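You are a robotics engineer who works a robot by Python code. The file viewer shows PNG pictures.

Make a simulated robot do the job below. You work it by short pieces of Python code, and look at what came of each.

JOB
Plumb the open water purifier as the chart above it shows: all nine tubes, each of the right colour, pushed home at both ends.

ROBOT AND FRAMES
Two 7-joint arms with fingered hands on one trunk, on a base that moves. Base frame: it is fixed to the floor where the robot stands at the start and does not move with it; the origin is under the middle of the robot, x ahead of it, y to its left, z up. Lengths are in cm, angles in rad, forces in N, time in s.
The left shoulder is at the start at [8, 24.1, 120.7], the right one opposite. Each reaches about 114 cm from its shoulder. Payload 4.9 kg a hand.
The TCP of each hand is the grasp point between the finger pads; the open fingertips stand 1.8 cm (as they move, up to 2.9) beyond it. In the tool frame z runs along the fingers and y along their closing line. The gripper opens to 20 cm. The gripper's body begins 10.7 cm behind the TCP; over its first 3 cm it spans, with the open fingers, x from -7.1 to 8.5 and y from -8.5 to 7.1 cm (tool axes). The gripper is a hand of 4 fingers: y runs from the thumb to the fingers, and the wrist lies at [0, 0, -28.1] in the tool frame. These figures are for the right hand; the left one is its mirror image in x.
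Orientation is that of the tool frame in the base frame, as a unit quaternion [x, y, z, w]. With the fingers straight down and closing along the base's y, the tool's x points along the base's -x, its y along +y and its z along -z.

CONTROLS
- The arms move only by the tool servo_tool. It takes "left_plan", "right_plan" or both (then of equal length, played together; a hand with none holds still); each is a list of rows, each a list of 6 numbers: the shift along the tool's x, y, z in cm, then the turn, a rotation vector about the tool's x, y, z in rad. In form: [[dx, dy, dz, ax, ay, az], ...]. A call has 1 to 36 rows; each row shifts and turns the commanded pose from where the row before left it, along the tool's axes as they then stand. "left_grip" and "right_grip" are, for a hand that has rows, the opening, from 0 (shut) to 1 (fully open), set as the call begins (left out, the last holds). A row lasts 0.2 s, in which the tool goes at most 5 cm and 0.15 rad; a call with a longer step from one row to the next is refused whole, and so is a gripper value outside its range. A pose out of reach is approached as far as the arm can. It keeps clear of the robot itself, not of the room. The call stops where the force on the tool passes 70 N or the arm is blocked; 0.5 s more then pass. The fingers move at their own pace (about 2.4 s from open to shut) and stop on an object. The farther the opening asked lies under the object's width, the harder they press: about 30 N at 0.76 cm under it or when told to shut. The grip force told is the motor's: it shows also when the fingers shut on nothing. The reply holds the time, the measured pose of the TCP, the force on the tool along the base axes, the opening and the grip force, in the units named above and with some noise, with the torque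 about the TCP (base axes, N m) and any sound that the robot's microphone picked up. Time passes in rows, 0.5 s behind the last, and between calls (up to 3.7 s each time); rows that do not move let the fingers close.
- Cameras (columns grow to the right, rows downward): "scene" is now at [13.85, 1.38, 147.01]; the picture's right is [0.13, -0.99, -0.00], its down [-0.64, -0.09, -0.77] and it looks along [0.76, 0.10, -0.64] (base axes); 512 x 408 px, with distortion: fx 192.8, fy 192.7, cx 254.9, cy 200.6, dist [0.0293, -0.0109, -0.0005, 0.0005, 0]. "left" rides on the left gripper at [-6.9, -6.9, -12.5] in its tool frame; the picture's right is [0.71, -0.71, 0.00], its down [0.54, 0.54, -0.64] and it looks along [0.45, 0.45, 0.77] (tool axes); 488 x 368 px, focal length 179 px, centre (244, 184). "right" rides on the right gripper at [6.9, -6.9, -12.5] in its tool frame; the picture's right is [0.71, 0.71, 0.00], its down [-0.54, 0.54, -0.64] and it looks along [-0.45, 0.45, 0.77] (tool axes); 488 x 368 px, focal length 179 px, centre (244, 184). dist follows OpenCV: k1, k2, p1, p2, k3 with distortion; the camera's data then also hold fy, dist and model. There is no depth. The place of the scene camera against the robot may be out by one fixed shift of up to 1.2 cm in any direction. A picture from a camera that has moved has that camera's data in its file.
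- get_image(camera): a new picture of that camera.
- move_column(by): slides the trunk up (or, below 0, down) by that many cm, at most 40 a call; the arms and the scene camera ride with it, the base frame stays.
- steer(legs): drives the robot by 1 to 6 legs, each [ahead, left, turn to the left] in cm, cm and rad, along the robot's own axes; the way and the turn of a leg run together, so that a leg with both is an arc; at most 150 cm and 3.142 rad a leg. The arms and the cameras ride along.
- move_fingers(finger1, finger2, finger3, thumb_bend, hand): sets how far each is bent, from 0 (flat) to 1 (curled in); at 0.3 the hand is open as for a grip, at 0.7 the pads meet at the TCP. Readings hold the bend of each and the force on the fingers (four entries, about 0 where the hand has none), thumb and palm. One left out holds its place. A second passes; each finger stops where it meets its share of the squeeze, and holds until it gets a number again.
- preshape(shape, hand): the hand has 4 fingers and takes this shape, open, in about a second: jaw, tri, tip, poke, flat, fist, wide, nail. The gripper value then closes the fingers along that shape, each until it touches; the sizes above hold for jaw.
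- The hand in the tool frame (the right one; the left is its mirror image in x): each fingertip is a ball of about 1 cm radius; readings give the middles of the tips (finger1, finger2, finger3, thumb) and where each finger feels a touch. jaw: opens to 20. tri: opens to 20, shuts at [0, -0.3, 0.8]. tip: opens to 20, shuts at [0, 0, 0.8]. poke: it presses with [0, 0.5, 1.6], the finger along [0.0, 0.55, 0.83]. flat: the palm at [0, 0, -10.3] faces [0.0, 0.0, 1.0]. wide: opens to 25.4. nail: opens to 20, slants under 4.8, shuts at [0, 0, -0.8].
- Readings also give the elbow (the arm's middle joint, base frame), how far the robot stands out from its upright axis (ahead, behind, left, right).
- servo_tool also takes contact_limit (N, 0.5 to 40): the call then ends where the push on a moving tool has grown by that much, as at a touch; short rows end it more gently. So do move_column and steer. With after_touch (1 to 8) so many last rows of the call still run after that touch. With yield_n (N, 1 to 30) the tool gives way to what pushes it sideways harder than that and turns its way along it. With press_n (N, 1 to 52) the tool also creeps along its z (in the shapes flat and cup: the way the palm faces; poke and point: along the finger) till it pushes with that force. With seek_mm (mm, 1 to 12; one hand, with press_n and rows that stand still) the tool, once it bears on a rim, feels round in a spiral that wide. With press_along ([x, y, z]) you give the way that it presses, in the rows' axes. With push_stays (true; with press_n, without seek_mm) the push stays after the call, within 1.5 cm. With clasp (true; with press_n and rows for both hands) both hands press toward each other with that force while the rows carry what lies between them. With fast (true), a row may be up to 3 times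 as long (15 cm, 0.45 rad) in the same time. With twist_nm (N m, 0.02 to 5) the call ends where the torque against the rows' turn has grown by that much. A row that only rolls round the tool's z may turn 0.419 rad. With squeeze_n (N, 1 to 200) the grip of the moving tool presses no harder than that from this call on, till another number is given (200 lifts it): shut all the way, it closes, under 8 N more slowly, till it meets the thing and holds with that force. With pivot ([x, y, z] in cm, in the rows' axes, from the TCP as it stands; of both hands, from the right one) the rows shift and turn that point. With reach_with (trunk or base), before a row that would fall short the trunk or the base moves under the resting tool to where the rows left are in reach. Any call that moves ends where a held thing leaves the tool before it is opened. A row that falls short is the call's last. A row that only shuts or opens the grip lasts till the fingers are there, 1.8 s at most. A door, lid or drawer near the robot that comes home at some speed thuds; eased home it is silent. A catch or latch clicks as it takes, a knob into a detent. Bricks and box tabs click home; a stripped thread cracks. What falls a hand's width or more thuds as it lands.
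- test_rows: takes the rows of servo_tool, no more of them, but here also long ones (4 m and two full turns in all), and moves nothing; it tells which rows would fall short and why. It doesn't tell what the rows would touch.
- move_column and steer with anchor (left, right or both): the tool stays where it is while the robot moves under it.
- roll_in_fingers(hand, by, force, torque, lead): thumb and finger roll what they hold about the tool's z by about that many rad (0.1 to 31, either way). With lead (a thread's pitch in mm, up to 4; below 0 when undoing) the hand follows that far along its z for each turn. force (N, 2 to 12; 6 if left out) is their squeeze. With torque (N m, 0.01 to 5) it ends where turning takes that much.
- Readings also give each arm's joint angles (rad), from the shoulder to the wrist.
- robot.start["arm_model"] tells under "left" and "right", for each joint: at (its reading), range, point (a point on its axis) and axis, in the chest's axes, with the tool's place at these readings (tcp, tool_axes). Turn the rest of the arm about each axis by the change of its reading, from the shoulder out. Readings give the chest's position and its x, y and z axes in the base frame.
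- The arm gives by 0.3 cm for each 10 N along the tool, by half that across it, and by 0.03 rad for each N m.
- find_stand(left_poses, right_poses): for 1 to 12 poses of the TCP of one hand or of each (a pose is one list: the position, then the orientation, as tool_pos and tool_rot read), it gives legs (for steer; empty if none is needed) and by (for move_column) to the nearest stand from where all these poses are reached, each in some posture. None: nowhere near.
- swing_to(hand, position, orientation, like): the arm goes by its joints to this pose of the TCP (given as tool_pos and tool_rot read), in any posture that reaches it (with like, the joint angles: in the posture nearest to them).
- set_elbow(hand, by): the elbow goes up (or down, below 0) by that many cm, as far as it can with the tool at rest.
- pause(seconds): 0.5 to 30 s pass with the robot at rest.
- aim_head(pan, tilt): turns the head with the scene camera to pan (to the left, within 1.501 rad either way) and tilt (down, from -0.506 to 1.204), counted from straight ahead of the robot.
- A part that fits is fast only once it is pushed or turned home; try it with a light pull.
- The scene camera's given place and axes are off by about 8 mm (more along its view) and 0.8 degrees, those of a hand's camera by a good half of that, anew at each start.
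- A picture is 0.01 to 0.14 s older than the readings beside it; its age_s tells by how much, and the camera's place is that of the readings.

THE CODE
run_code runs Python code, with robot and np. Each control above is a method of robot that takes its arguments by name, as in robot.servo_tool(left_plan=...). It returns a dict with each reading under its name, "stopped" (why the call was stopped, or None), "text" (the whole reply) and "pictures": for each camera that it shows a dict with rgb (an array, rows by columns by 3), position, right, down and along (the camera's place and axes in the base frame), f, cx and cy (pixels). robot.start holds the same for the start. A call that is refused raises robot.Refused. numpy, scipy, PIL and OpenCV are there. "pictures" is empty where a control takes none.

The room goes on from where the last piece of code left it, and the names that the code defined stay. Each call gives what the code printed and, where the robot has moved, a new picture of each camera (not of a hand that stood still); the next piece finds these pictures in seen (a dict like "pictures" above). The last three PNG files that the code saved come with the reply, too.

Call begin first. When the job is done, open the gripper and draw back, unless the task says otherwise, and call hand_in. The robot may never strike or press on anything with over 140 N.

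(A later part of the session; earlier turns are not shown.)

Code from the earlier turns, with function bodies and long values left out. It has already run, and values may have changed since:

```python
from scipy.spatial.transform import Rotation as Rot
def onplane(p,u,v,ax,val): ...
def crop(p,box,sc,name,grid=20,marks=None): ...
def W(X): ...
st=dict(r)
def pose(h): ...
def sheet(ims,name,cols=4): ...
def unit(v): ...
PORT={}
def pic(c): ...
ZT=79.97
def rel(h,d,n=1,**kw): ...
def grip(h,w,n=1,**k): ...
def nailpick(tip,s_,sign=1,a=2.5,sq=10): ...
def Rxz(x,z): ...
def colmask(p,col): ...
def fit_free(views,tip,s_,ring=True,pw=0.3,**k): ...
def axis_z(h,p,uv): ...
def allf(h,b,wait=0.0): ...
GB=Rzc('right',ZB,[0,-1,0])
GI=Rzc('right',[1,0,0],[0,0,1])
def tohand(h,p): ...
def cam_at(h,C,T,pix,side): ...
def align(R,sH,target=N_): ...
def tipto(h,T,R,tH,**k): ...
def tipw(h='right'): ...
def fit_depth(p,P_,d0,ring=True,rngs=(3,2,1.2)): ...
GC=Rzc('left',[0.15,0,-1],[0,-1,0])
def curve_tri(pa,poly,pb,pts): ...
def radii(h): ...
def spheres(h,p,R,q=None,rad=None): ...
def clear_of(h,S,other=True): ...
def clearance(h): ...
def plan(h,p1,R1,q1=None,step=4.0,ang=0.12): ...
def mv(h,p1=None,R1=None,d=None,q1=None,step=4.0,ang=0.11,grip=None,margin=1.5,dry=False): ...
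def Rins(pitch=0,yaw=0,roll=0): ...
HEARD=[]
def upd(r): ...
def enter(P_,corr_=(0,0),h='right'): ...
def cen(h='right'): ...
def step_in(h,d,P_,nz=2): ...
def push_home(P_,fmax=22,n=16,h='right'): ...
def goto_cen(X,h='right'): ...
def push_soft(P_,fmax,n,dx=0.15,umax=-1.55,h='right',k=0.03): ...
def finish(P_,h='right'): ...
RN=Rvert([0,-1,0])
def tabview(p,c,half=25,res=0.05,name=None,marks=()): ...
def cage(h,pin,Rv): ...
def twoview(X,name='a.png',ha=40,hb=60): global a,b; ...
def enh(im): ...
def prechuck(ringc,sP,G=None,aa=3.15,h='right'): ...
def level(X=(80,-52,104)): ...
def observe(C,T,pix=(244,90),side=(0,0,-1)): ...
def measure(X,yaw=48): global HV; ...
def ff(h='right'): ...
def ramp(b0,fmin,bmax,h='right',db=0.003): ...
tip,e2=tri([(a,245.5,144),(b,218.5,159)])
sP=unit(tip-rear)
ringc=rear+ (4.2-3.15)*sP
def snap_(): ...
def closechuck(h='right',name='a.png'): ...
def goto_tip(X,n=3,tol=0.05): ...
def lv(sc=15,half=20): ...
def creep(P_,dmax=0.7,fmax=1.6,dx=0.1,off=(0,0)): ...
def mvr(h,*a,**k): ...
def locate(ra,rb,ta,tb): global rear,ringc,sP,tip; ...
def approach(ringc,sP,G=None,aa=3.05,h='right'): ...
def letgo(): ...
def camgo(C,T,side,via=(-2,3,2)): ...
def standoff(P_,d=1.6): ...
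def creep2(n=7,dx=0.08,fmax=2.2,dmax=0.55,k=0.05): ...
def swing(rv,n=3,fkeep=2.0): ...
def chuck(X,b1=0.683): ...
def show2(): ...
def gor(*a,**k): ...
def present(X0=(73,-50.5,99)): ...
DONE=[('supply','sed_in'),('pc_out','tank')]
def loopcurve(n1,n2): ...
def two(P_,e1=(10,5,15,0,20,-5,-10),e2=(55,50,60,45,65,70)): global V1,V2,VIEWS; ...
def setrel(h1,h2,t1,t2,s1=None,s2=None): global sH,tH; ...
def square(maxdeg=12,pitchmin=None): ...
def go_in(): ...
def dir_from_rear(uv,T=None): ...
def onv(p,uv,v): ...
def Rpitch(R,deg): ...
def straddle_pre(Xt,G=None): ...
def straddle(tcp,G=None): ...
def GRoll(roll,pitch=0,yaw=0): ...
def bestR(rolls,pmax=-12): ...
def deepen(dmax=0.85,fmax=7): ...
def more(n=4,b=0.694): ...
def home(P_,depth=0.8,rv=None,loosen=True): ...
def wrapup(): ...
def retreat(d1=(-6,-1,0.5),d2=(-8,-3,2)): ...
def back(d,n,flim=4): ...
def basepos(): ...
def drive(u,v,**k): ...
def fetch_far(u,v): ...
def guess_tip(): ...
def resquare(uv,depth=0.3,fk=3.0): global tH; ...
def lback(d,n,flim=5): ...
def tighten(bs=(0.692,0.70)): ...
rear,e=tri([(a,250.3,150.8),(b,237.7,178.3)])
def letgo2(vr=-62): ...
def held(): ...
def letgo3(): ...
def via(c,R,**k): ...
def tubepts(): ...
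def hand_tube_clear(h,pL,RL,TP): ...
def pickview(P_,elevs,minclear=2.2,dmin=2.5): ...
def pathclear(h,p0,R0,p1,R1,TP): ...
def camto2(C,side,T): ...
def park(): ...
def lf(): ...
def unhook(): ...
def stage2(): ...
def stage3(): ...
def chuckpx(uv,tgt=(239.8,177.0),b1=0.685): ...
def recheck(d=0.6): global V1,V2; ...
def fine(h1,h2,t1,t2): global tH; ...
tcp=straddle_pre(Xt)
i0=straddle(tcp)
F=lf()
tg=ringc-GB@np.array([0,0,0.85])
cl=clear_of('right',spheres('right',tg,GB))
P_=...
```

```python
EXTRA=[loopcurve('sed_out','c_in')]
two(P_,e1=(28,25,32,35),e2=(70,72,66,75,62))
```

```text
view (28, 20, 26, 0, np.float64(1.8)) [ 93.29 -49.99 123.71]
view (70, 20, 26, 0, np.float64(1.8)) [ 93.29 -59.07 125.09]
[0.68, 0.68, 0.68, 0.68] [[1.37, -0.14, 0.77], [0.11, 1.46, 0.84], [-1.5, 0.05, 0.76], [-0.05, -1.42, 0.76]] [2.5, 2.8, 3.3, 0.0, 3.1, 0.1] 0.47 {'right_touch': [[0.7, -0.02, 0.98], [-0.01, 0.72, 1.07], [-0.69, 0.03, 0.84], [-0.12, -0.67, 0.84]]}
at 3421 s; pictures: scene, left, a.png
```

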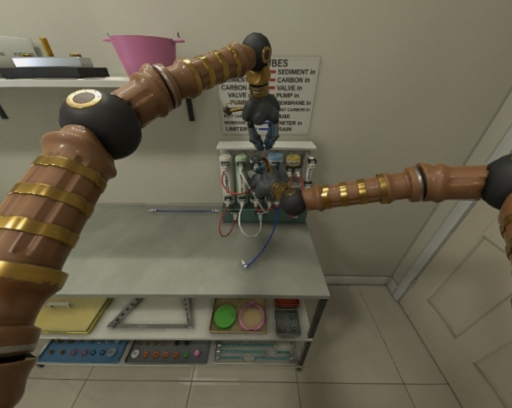

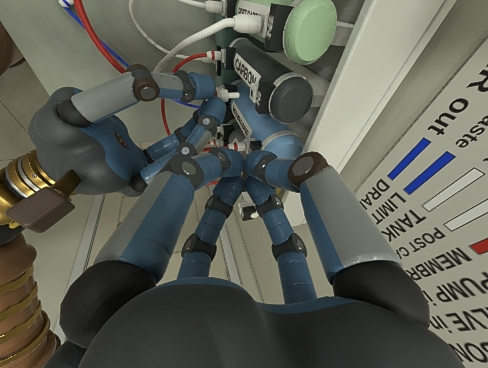

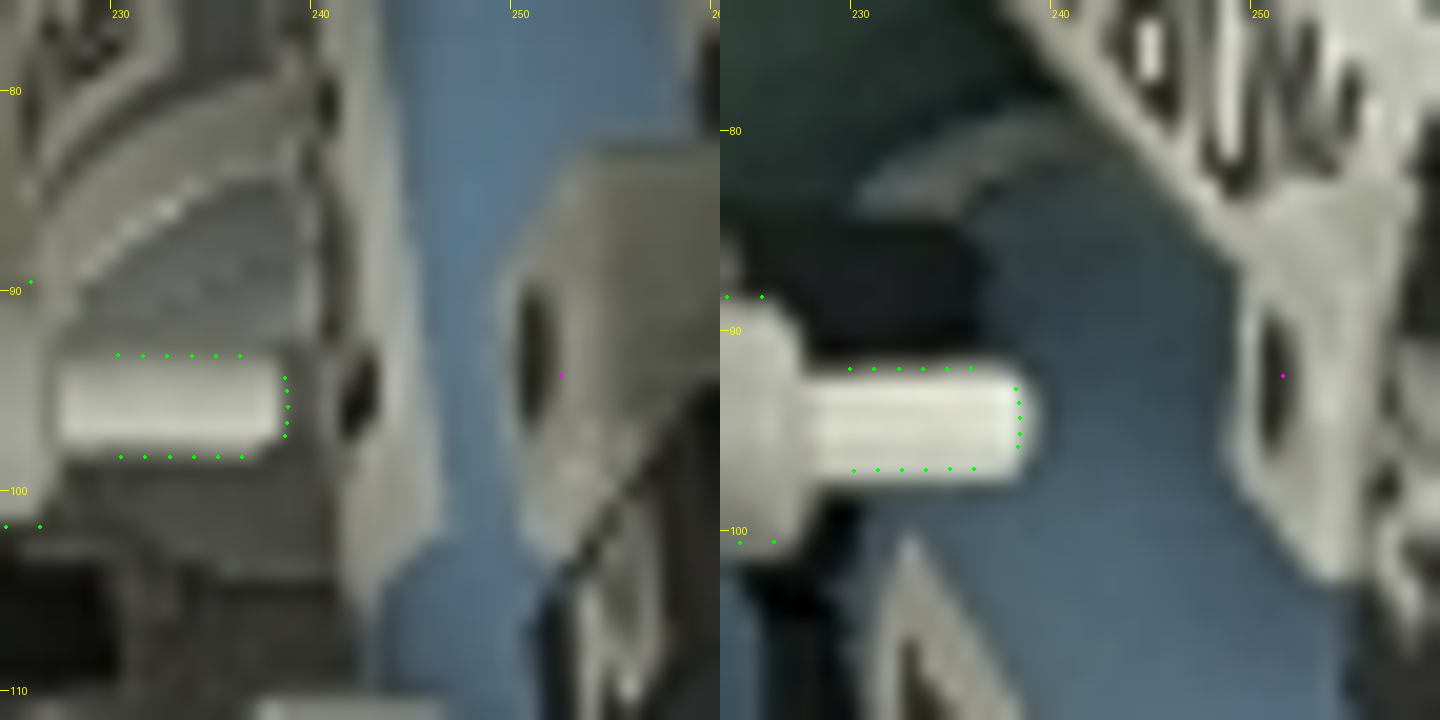

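```python
setrel((251.25,93.4),(251.25,92.75),(238.0,95.25),(238.5,94.6),(226.8,95.1),(227.5,94.9))
square(); recheck(0.5)
```

```text
hole [-0.05 -0.13 -0.17] [array([0.5, 0.1]), array([-0.5,  0.1])] tip-hole [-1.8  -0.15  0.16] [array([0.5, 0.1]), array([-0.5,  0.1])] model [-1.89 -0.21  0.1 ]
dir [1.   0.02 0.03] [array([0.5, 0.1]), array([-0.5,  0. ])] by centre [1.   0.02 0.02]
[1.21 0.84 4.39] [0.32 0.21 0.92] [1.   0.02 0.03]
tip [-0.38  0.29  0.13]
[0.68, 0.68, 0.68, 0.68] [[1.37, -0.14, 0.77], [0.11, 1.46, 0.84], [-1.5, 0.05, 0.76], [-0.05, -1.42, 0.76]] [2.5, 2.7, 3.4, 0.0, 3.1, 0.0] 0.47 {'right_touch': [[0.79, 0.04, 1.0], [-0.02, 0.66, 1.06], [-0.67, 0.0, 0.85], [-0.06, -0.7, 0.88]]}
at 3427 s; pictures: scene, right, left, a.png
```

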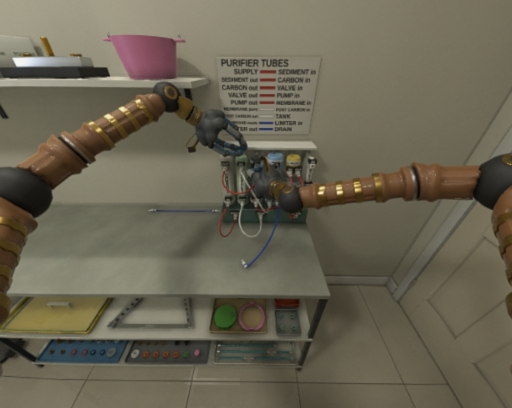

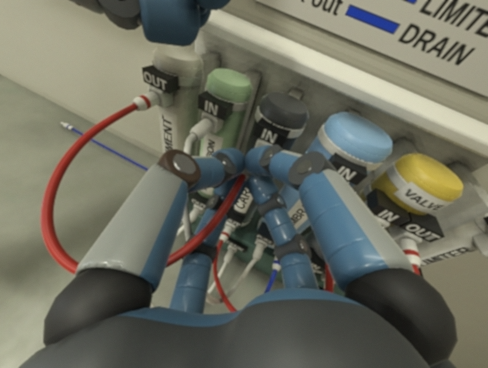

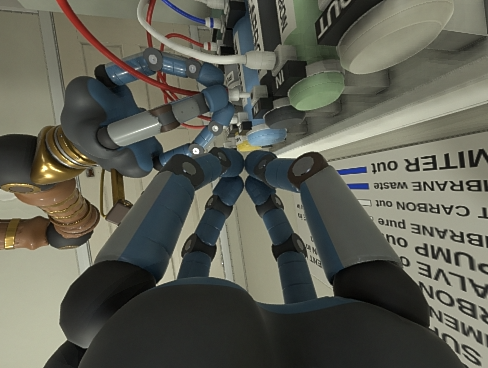

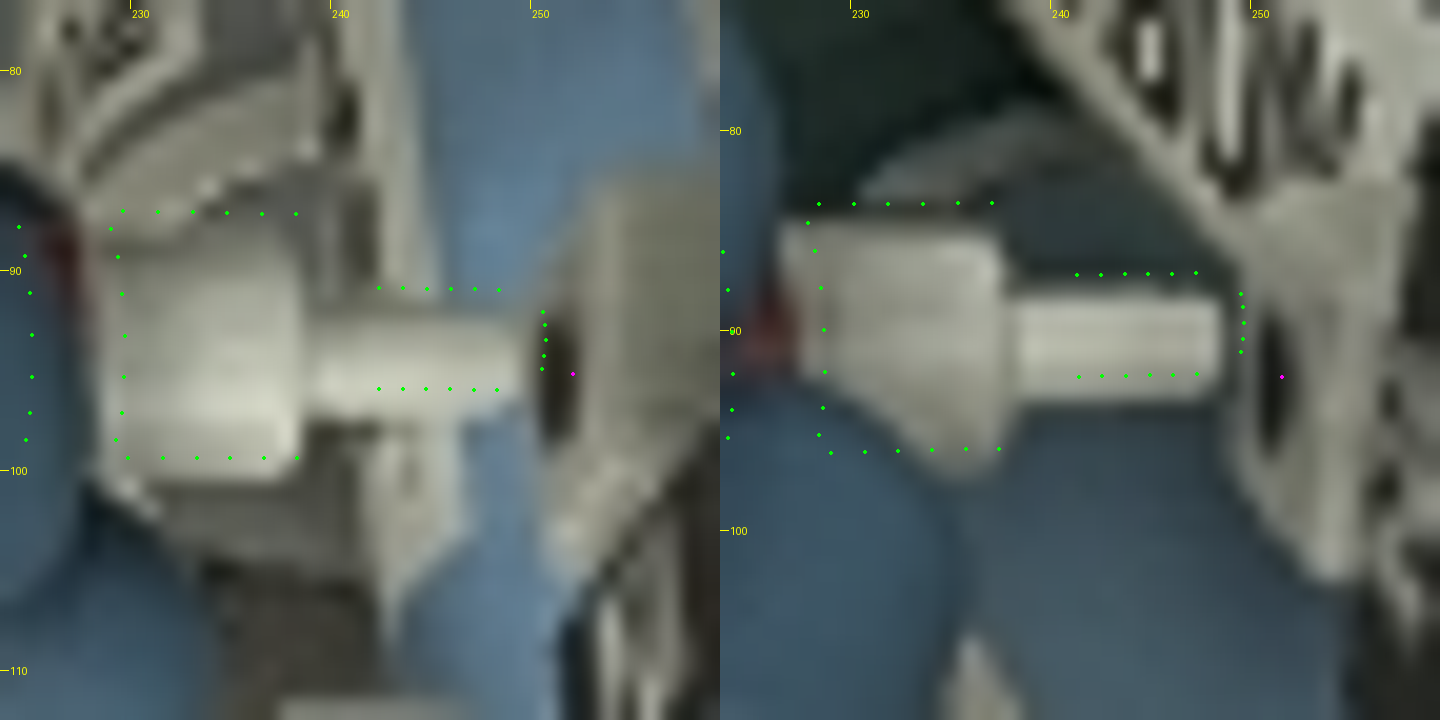

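```python
fine((251.25,95.65),(251.15,92.75),(248.6,94.75),(247.9,90.8))
```

```text
tip-hole [-0.47  0.25 -0.  ]
[-0.19 -0.07 -0.1 ] [ 0.23 -0.39 -0.32] [2.6 2.9 3.5 3.1]
[-0.11 -0.14  0.13] [0.04 0.04 0.32] [2.6 2.8 3.4 3.1]
[ 0.13 -0.15  0.11] [ 0.22 -0.07  0.11] [2.5 2.8 3.4 3. ]
[ 0.21 -0.05  0.01] [ 0.07  0.16 -0.12] [2.5 2.7 3.4 3.1]
[ 0.21 -0.05  0.01] [ 0.12 -0.02 -0.15] [2.4 2.8 3.4 3.1]
[ 0.29 -0.04  0.07] [ 0.42  0.11 -0.1 ] [2.5 2.8 3.5 3.1]
[0.51 0.01 0.05] [-0.3  -0.16 -0.09] [2.5 2.9 3.5 3.2]
[0.51 0.01 0.05] [-0.55  0.24  0.12] [2.5 2.9 3.5 3.2]
[ 0.58 -0.01  0.  ] [-1.83  0.26 -0.46] [2.6 3.  3.9 3.5]
at 3439 s; pictures: scene, right, a.png
```

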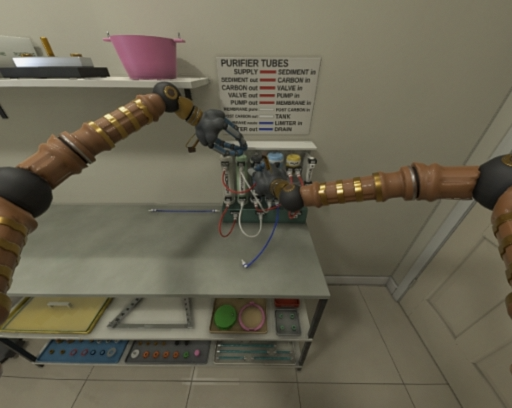

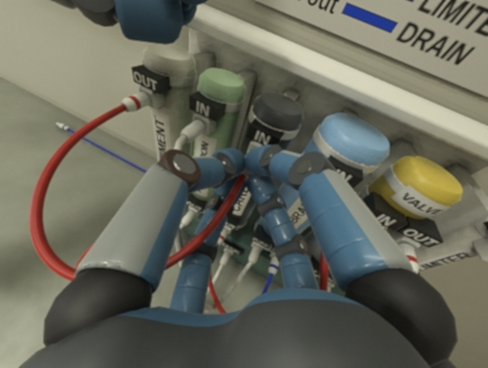

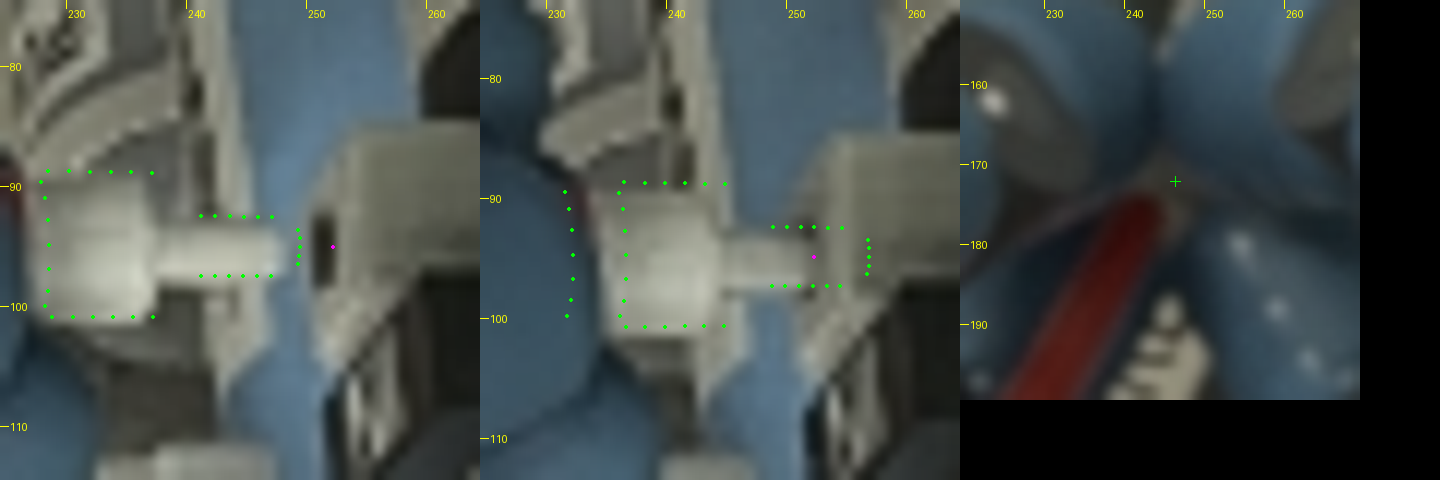

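```python
d,F=creep2(2,dx=0.09,fmax=3.2,dmax=0.8)
ims=tighten()
if np.sort(ff())[1]>1.5:
    d,F=creep2(6,dx=0.12,fmax=8.5,dmax=9,k=0.04); print(HEARD,cen()-P_); ims.append(lv(sc=10))
sheet(ims,'a.png',4)
```

```text
[ 0.64 -0.11  0.  ] [-2.83  0.26  0.  ] [2.6 3.1 4.  3.8]
[ 0.66 -0.11  0.04] [-3.45 -0.25 -0.79] [2.5 3.2 4.1 3.8]
0.692 [0.  4.1 1.6 6.9] [1.53 1.68 1.63 1.06] [-2.1   1.88  1.34] [ 0.55 -0.02  0.14]
0.7 [ 8.2 11.6  8.5  8. ] [1.15 1.41 1.49 1.17] [-7.08 -1.61  1.44] [ 0.42 -0.15  0.1 ]
[ 0.45 -0.17  0.1 ] [-9.46 -1.75  1.01] [ 8.5 11.9  9.1  8.3]
[] [-3.49 -0.34 -0.02]
at 3445 s; pictures: scene, a.png
```

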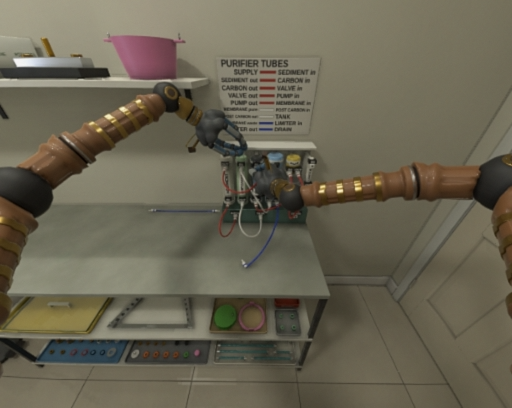

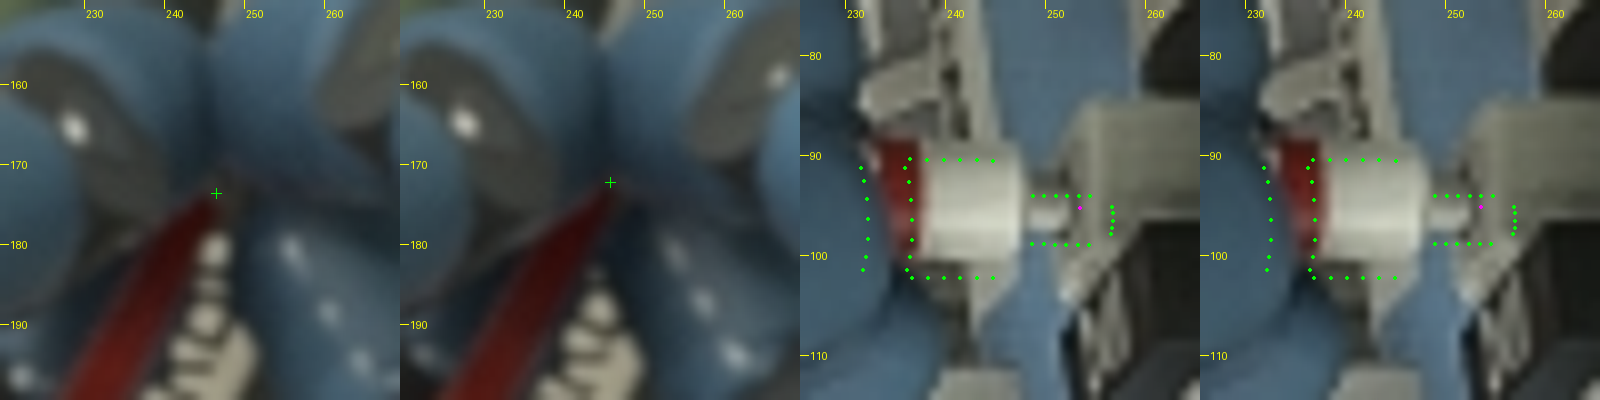

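```python
stage3()
```

```text
[-3.24 -0.16 -0.02] [-10.21  -0.19   0.23] [6.2, 10.7, 9.0, 10.0]
[-3.2  -0.38  0.17] [-10.81  -1.6    0.93] [12.1, 14.6, 9.8, 9.7]
[-3.06 -0.31  0.14] [-12.48   0.32   0.52] [4.6, 5.5, 5.9, 5.9]
[-2.89 -0.11  0.17] [-10.97   0.67   1.67] [8.5, 12.7, 9.3, 11.8]
heard snap
[-2.53 -0.33  0.18] [-9.12 -0.24 -0.29] [4.6, 6.3, 6.1, 7.4]
['snap']
[-2.58 -0.37  0.07] [-12.12  -0.85   0.97] [9.6, 12.9, 9.8, 10.6]
[-2.57 -0.32  0.1 ] [-13.86  -0.85   0.5 ] [10.5, 14.0, 10.5, 11.4]
[-2.61 -0.34  0.1 ] [-8.4   0.04  0.68] [9.8, 12.7, 9.6, 10.6]
[-2.69 -0.28  0.14] [-1.83  1.48  0.42] [8.8, 11.4, 8.5, 9.5]
[-2.72 -0.27  0.15] [0.85 0.65 0.58] [8.2, 11.4, 7.7, 9.1]
[-2.77 -0.38  0.24] [3.39 1.34 0.73] [7.4, 10.7, 7.1, 8.7]
pull 3.3909102218269083 moved -0.19921848918876606
held True
fit (np.float64(16.26991529242937), np.float64(1.2500000000000004))
True
at 3460 s; pictures: scene, right, a.png, b.png
```

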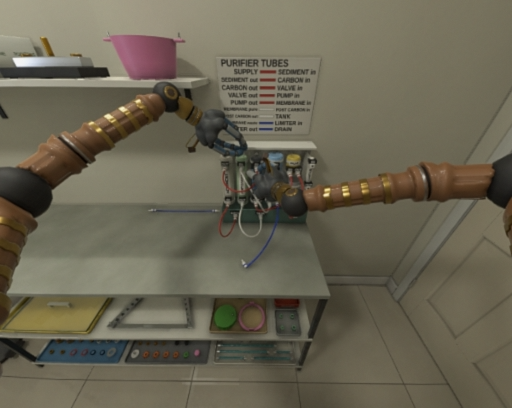

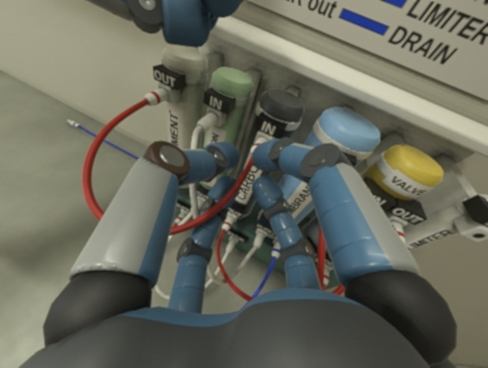

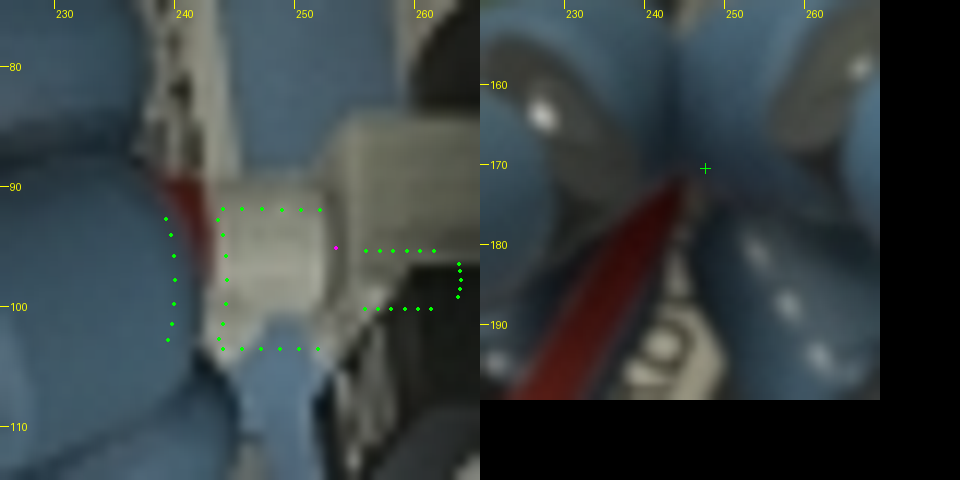

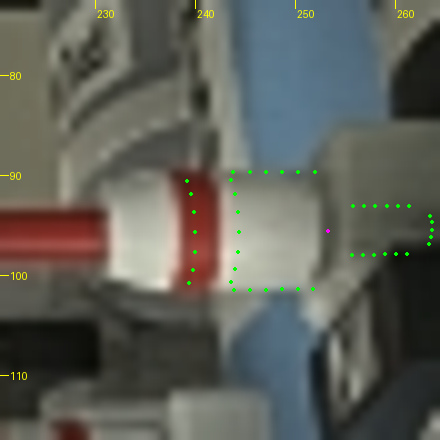

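```python
DONE.append(('sed_out','c_in')); EXTRA=[]
lback([-6,4,3],2)
grip('right',4.5,3); back([-5,-2.5,1.5],5); back([-6,-4,1],4)
mvr('right',[73,-72,110],GI); mvr('right',[70,-78,102],GB); mvr('right',[65,-85,102],GB)
mvr('left',[74,-24,118],GC,step=3); RT=Rpitch(GC,-28); mvr('left',[80,-8,98],RT,step=3)
drive(16,-55.3)
mvr('left',[104,-6,94],RT,step=2)
tabview(pic('left'),[104,-8],name='a.png',marks=[(109,-6)])
mv('left',[111.4,-6,82.3],RT,dry=True); print(st['left_fingertips'])
crop(pic('scene'),(190,140,340,290),5,'b.png',grid=20)
```

```text
[ 90.27 -47.78 124.95] [ 0.34 -0.27 -0.03]
[ 87.07 -45.69 126.51] [-0.05  0.06  0.06]
base [ 16.21 -55.33  -0.  ] None
[ 0.9   1.41 -1.72  1.15 -1.89  0.76 -1.97] {'table': np.float64(-0.2), 'shelf': np.float64(21.2), 'pur': np.float64(20.3), 'wall': np.float64(1.1), 'hand': np.float64(64.5)} None
[[-1.44, -0.02, 0.87], [0.06, 1.52, 0.87], [1.42, -0.05, 0.81], [0.03, -1.5, 0.84]]
at 3499 s; pictures: scene, right, left, a.png, b.png
```

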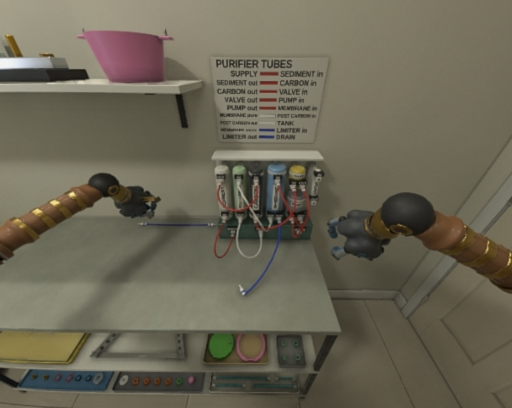

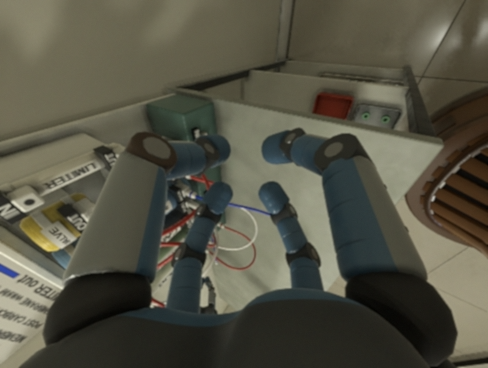

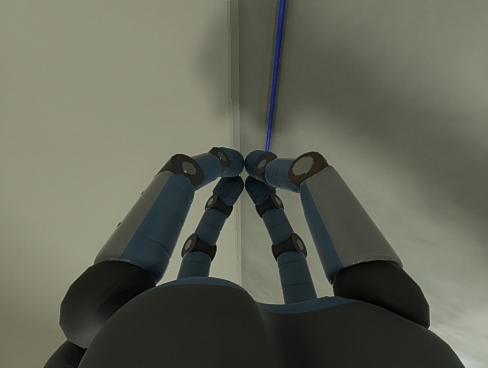

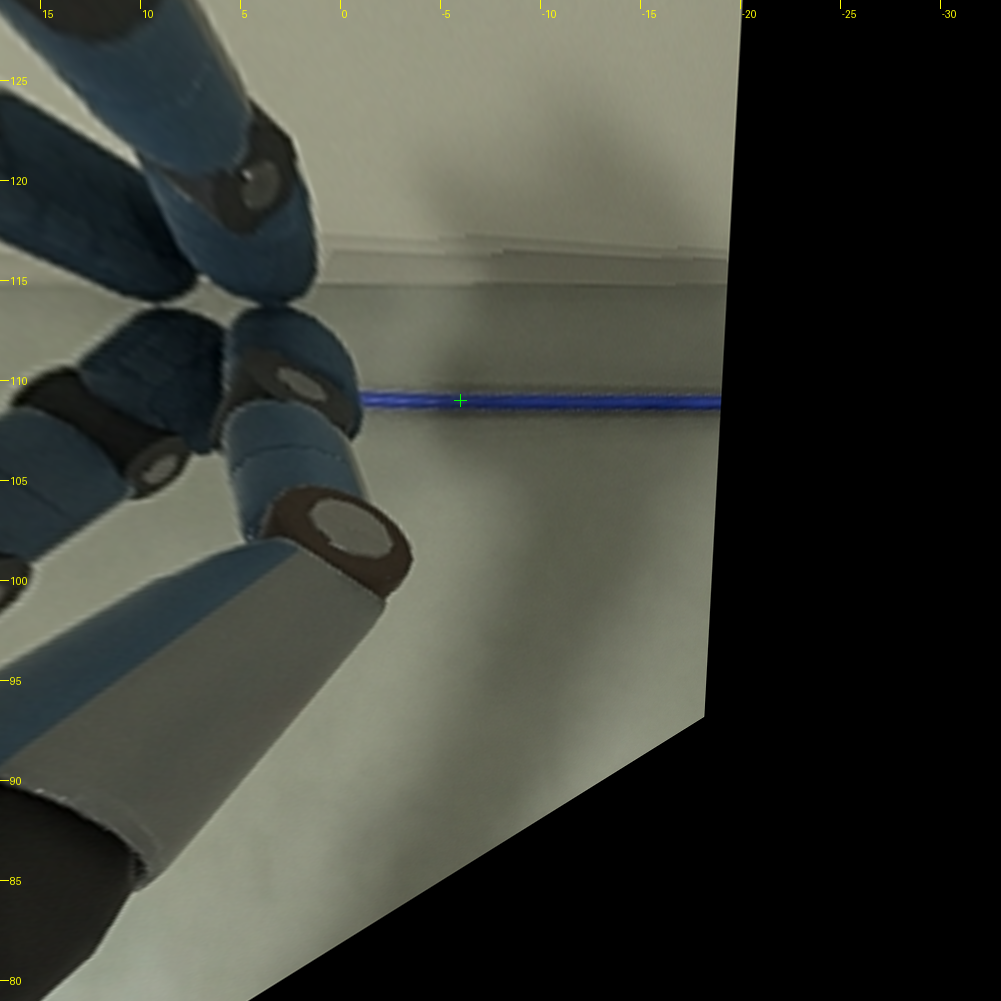

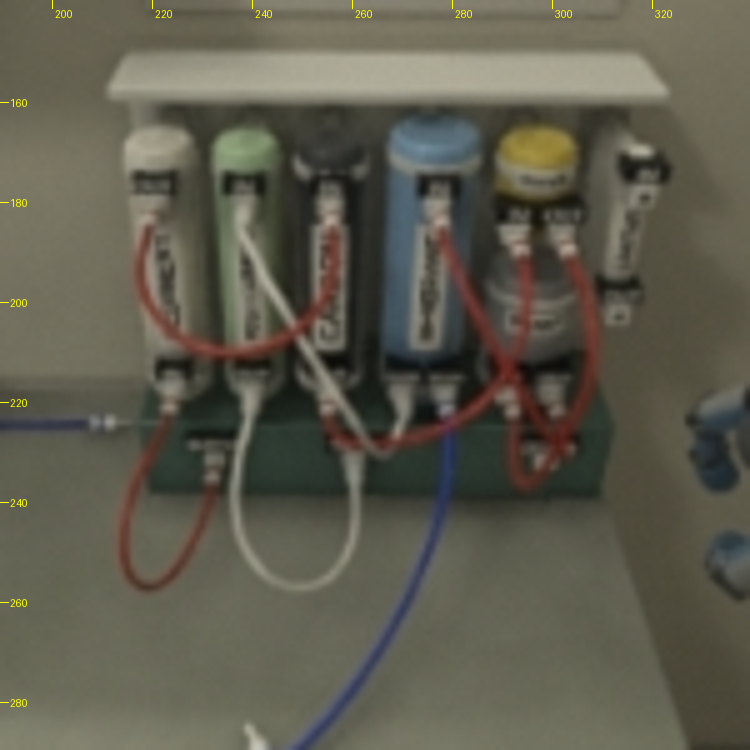

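```python
tips=np.array(st['left_fingertips'])@RT.T; print(tips)
zl=ZT+1.0-tips[:,2].min(); print(zl)
mvr('left',[111.0,-6,zl+3],RT,step=1.5,margin=0.8); gor('left',[111.1,-6,zl+0.6],RT,step=0.6)
for i in range(8):
    rel('left',[0,0,-0.12],1); upd(robot.pause(seconds=0.5)); F=W(st['left_mean force']); print(pose('left')[0],F)
    if F[2]>1.0 or pose('left')[0][2]<zl-0.15: break
rel('left',[0,0,0.12],1); i0=crop(pic('left'),(160,60,330,230),3,None,grid=20)
for i in range(4):
    rel('left',[-1,0,0],2); upd(robot.pause(seconds=0.5)); F=W(st['left_mean force']); print(pose('left')[0],F)
    if np.linalg.norm(F)>6: break
sheet([i0,crop(pic('left'),(160,60,330,230),3,None,grid=20)],'a.png',2)
```

```text
[[ 1.32 -1.03 -0.1 ]
 [ 1.35  1.12 -0.08]
 [-0.35  0.97 -1.27]
 [-0.37 -1.04 -1.32]]
82.28896119523273
[111.24  -5.85  83.  ] [-0.17 -0.05  0.04]
[111.2   -5.91  82.91] [-0.08  0.04  0.07]
[111.21  -5.83  82.77] [0.19 0.16 0.29]
[111.29  -5.76  82.58] [0.1  0.04 0.  ]
[111.35  -5.83  82.51] [-0.01 -0.11  0.4 ]
[111.24  -5.73  82.38] [-0.62 -0.6   2.62]
[110.23  -5.8   82.63] [ 0.41 -0.1   1.45]
[109.27  -5.87  82.59] [ 0.11  0.22 -0.36]
[108.1   -5.89  82.55] [-0.05 -0.18  0.03]
[107.28  -5.9   82.58] [ 0.03 -0.01 -0.2 ]
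at 3515 s; pictures: scene, left, a.png
```

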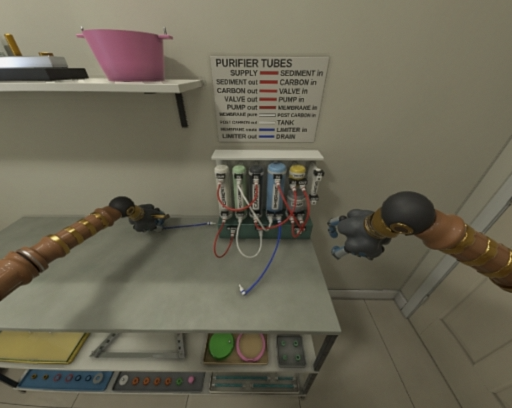

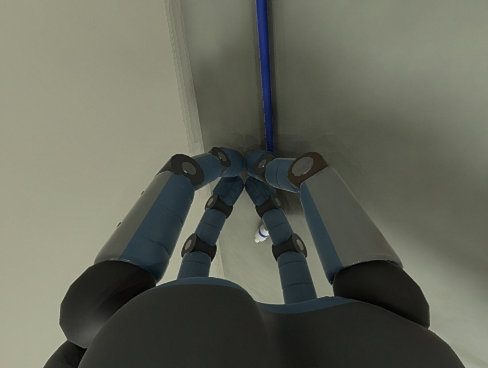

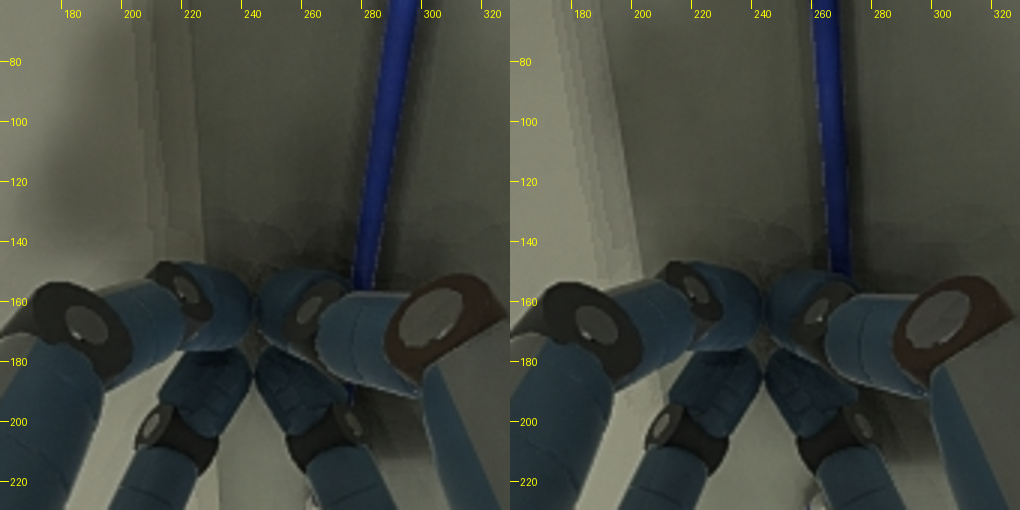

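```python
for i in range(4):
    rel('left',[-2.5,0,0],4); upd(robot.pause(seconds=0.5)); F=W(st['left_mean force']); print(pose('left')[0],F)
    if np.linalg.norm(F)>6: break
rel('left',[0.8,0,0.2],1); rel('left',[0,0,4],3)
mvr('left',[91,-6,96],GC,step=2); mvr('left',[91,-6,96],RN,step=2)
upd(robot.preshape(shape='nail',hand='left')); grip('left',2.2,3)
tabview(pic('left'),[97,-10],name='a.png'); tabview(pic('scene'),[97,-15],name='b.png')
```

```text
[104.79  -5.79  82.42] [ 0.27 -0.15  0.73]
[102.36  -5.83  82.54] [-0.11  0.04  0.87]
[99.86 -5.91 82.51] [-0.19  0.29  0.85]
[97.32 -5.92 82.56] [-0.01 -0.47  1.37]
at 3537 s; pictures: scene, left, a.png, b.png
```

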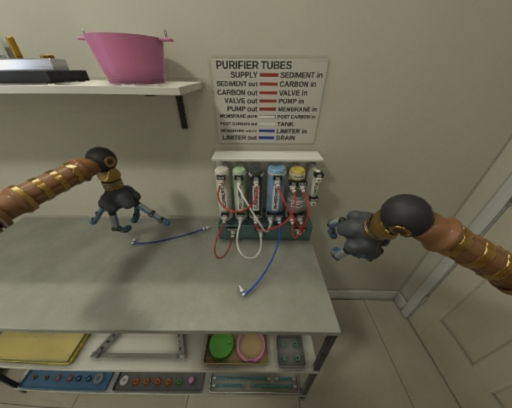

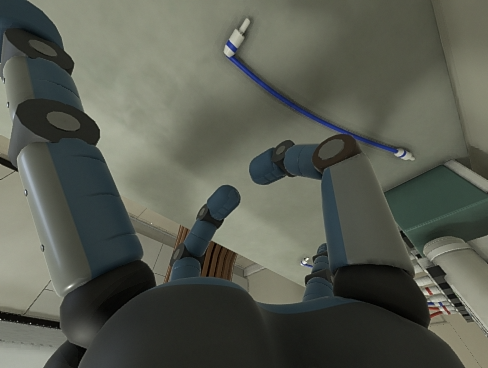

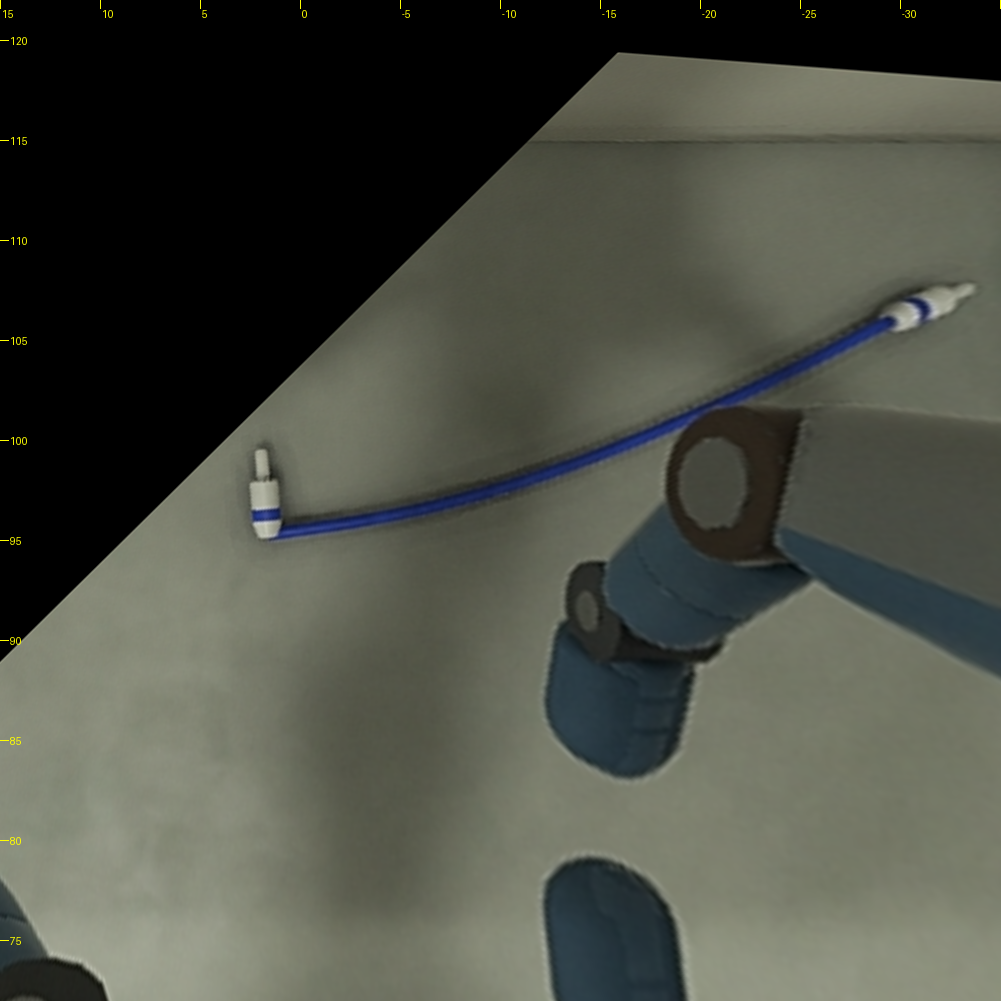

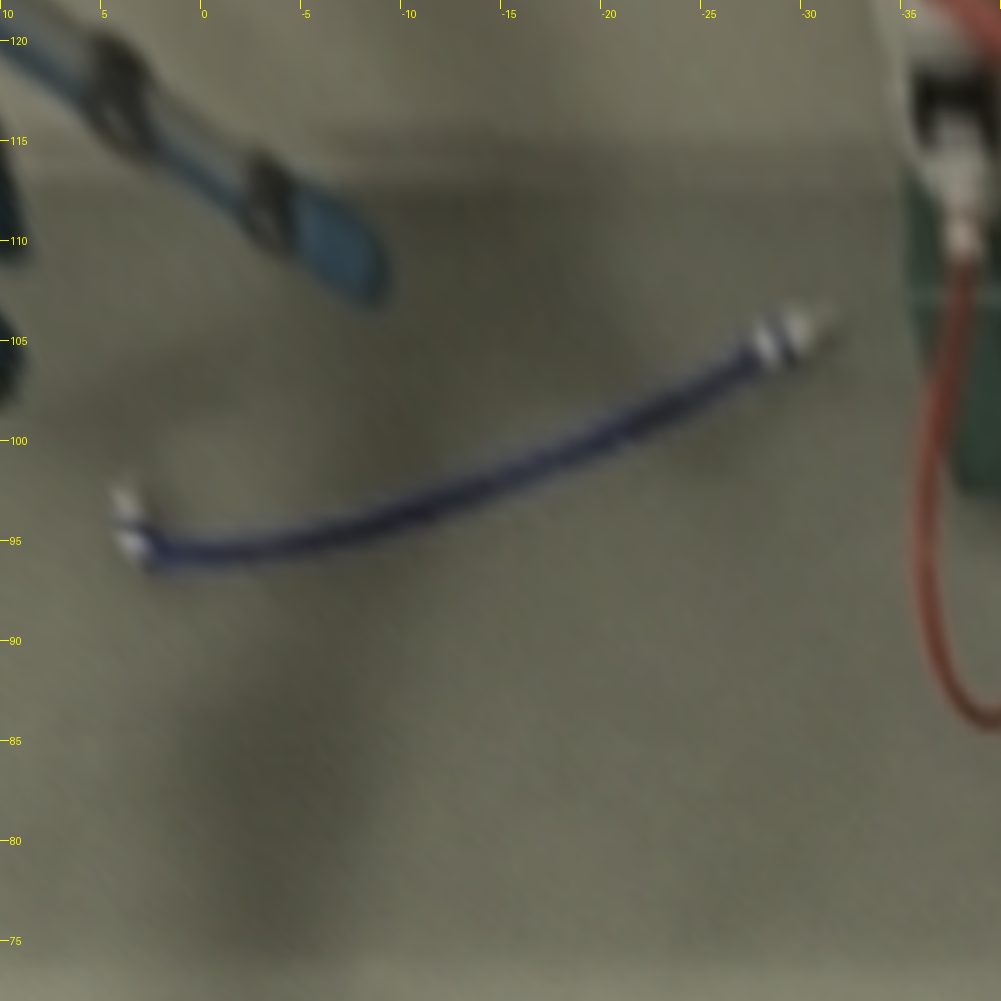

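```python
Rv=Rot.from_rotvec([0,0,np.radians(10)]).as_matrix()@RN
mv('left',[96.25,-4.2,80.3],Rv,dry=True)
cage('left',[96.25,-4.2],Rv); i0=crop(pic('left'),(120,60,370,260),2,None,grid=40)
mvr('left',[84,-6,96],RN,step=2); i1=crop(pic('left'),(120,60,370,260),2,None,grid=40)
sheet([i0,i1],'b.png',2)
drive(4.8,-55.3)
present(); twoview([72.8,-50,97.5],ha=25,hb=35)
```

```text
[ 0.85  1.56 -1.9   1.08 -1.42  1.27  0.38] {'table': np.float64(-0.1), 'shelf': np.float64(13.4), 'pur': np.float64(18.1), 'wall': np.float64(10.9), 'hand': np.float64(61.7)} None
[96.44 -4.19 80.07]
[0.0, 0.72, 0.0, 0.6] [[-14.59, 0.02, -1.29], [0.0, 1.97, -0.79], [14.43, -0.03, -1.19], [0.0, -1.93, -0.8]] [0.0, 2.6, 0.0, 0.0, 2.4, 0.1] 2.21 {'left_touch': [None, [-0.01, 2.02, 0.1], None, [-0.01, -2.08, 0.09]]}
[96.41 -4.18 80.33]
[0.11, 0.74, 0.1, 0.65] [[-13.76, 0.03, -0.61], [0.01, 1.04, -0.76], [13.75, -0.03, -0.5], [-0.05, -0.94, -0.75]] [1.6, 0.0, 2.3, 0.0, 0.0, 0.0] 0.02 {'left_touch': [[-13.67, 0.03, 0.23], None, [13.74, 0.05, 0.28], None]}
[0.27, 0.74, 0.26, 0.65] [[-11.49, -0.06, 0.61], [0.01, 1.04, -0.76], [11.57, 0.01, 0.61], [-0.05, -0.94, -0.75]] [0.0, 0.0, 0.1, 0.1, 0.0, 0.0] 0.02 {}
base [  5.37 -55.16   0.  ] None
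at 3566 s; pictures: scene, right, left, b.png, a.png
```

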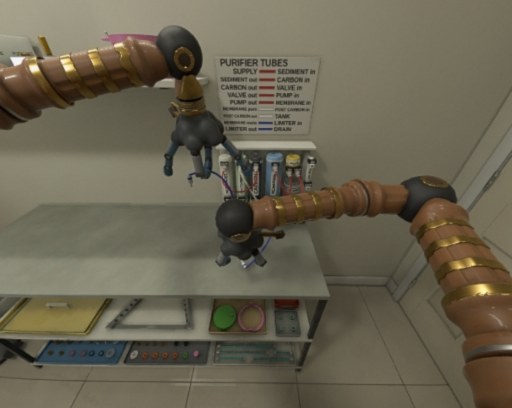

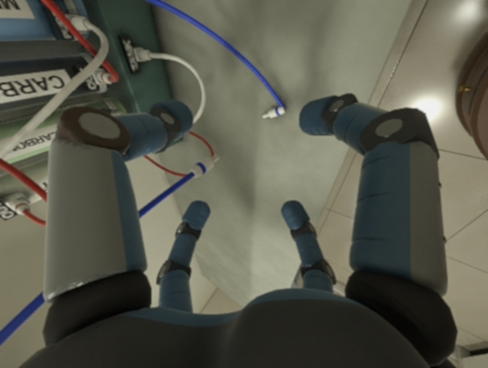

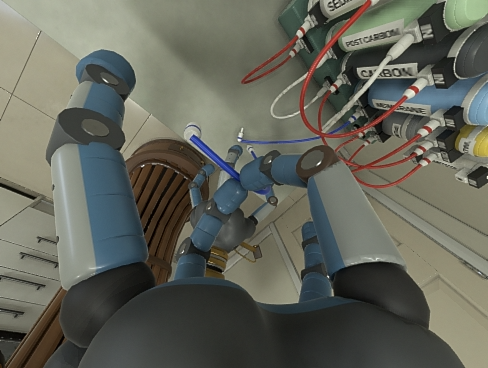

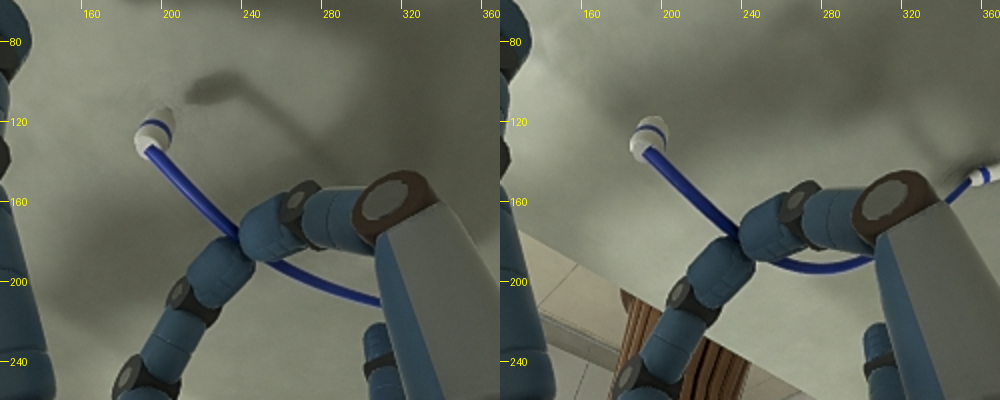

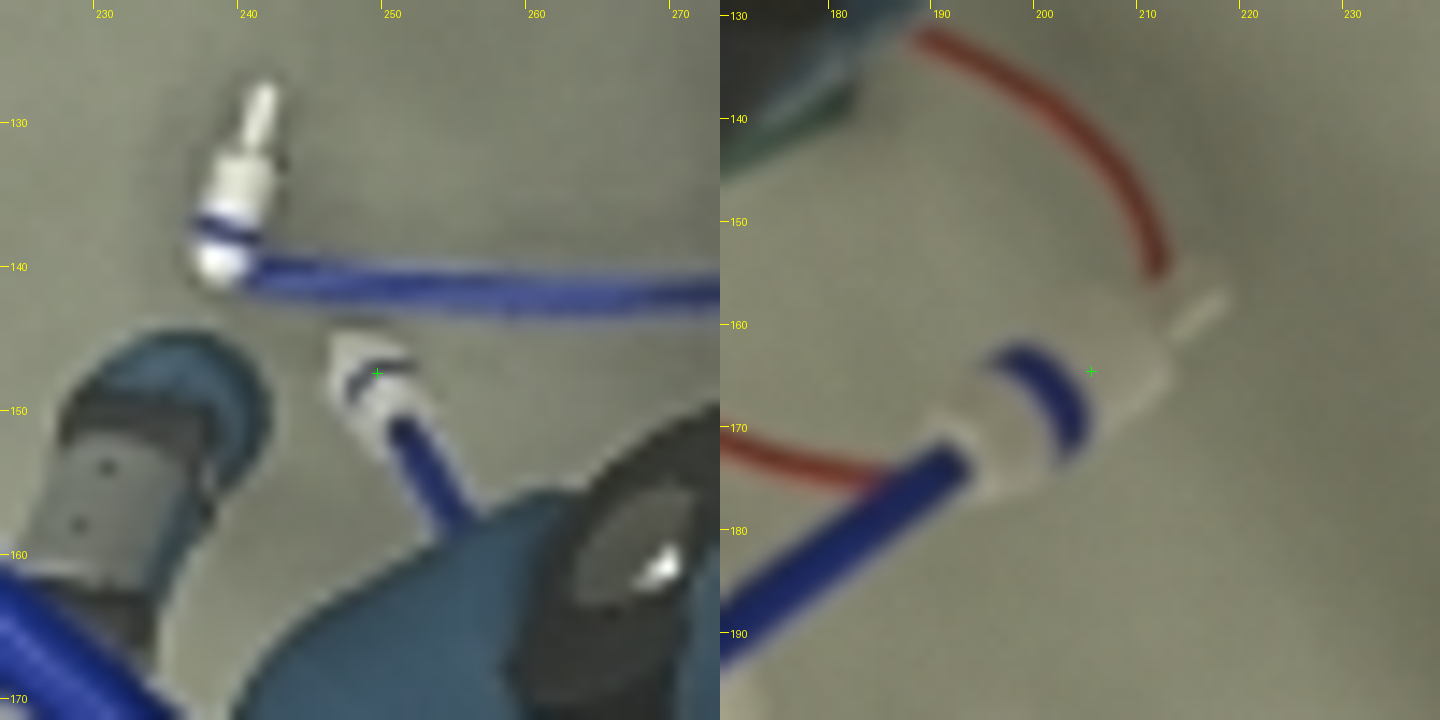

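```python
locate((251.3,151.5),(191.3,173.6),(247.7,145.8),(217.2,156.2))
if abs(np.linalg.norm(rear-tip)-4.2)<0.5: approach(ringc,sP,aa=3.42)
ps=pic('scene')
for uv in ((395,289),(440,352),(468,400)): print(uv,onplane(ps,uv[0],uv[1],2,0.0))
```

```text
[ 72.66 -50.12  99.77] [array([ 0.4, -0. ]), array([0.7, 0.6])] [ 72.61 -50.14  95.53] [array([ 0.2, -0. ]), array([0.3, 0.3])] 4.2426380563192225
[-0.01 -0.   -1.  ] [ 72.65 -50.13  98.72]
[ 72.71 -50.1   98.8 ]
(395, 289) [ 108.89 -167.89    0.  ]
(440, 352) [  67.12 -171.19    0.  ]
(468, 400) [  45.01 -170.01    0.  ]
at 3573 s; pictures: scene, right, b.png, a.png
```

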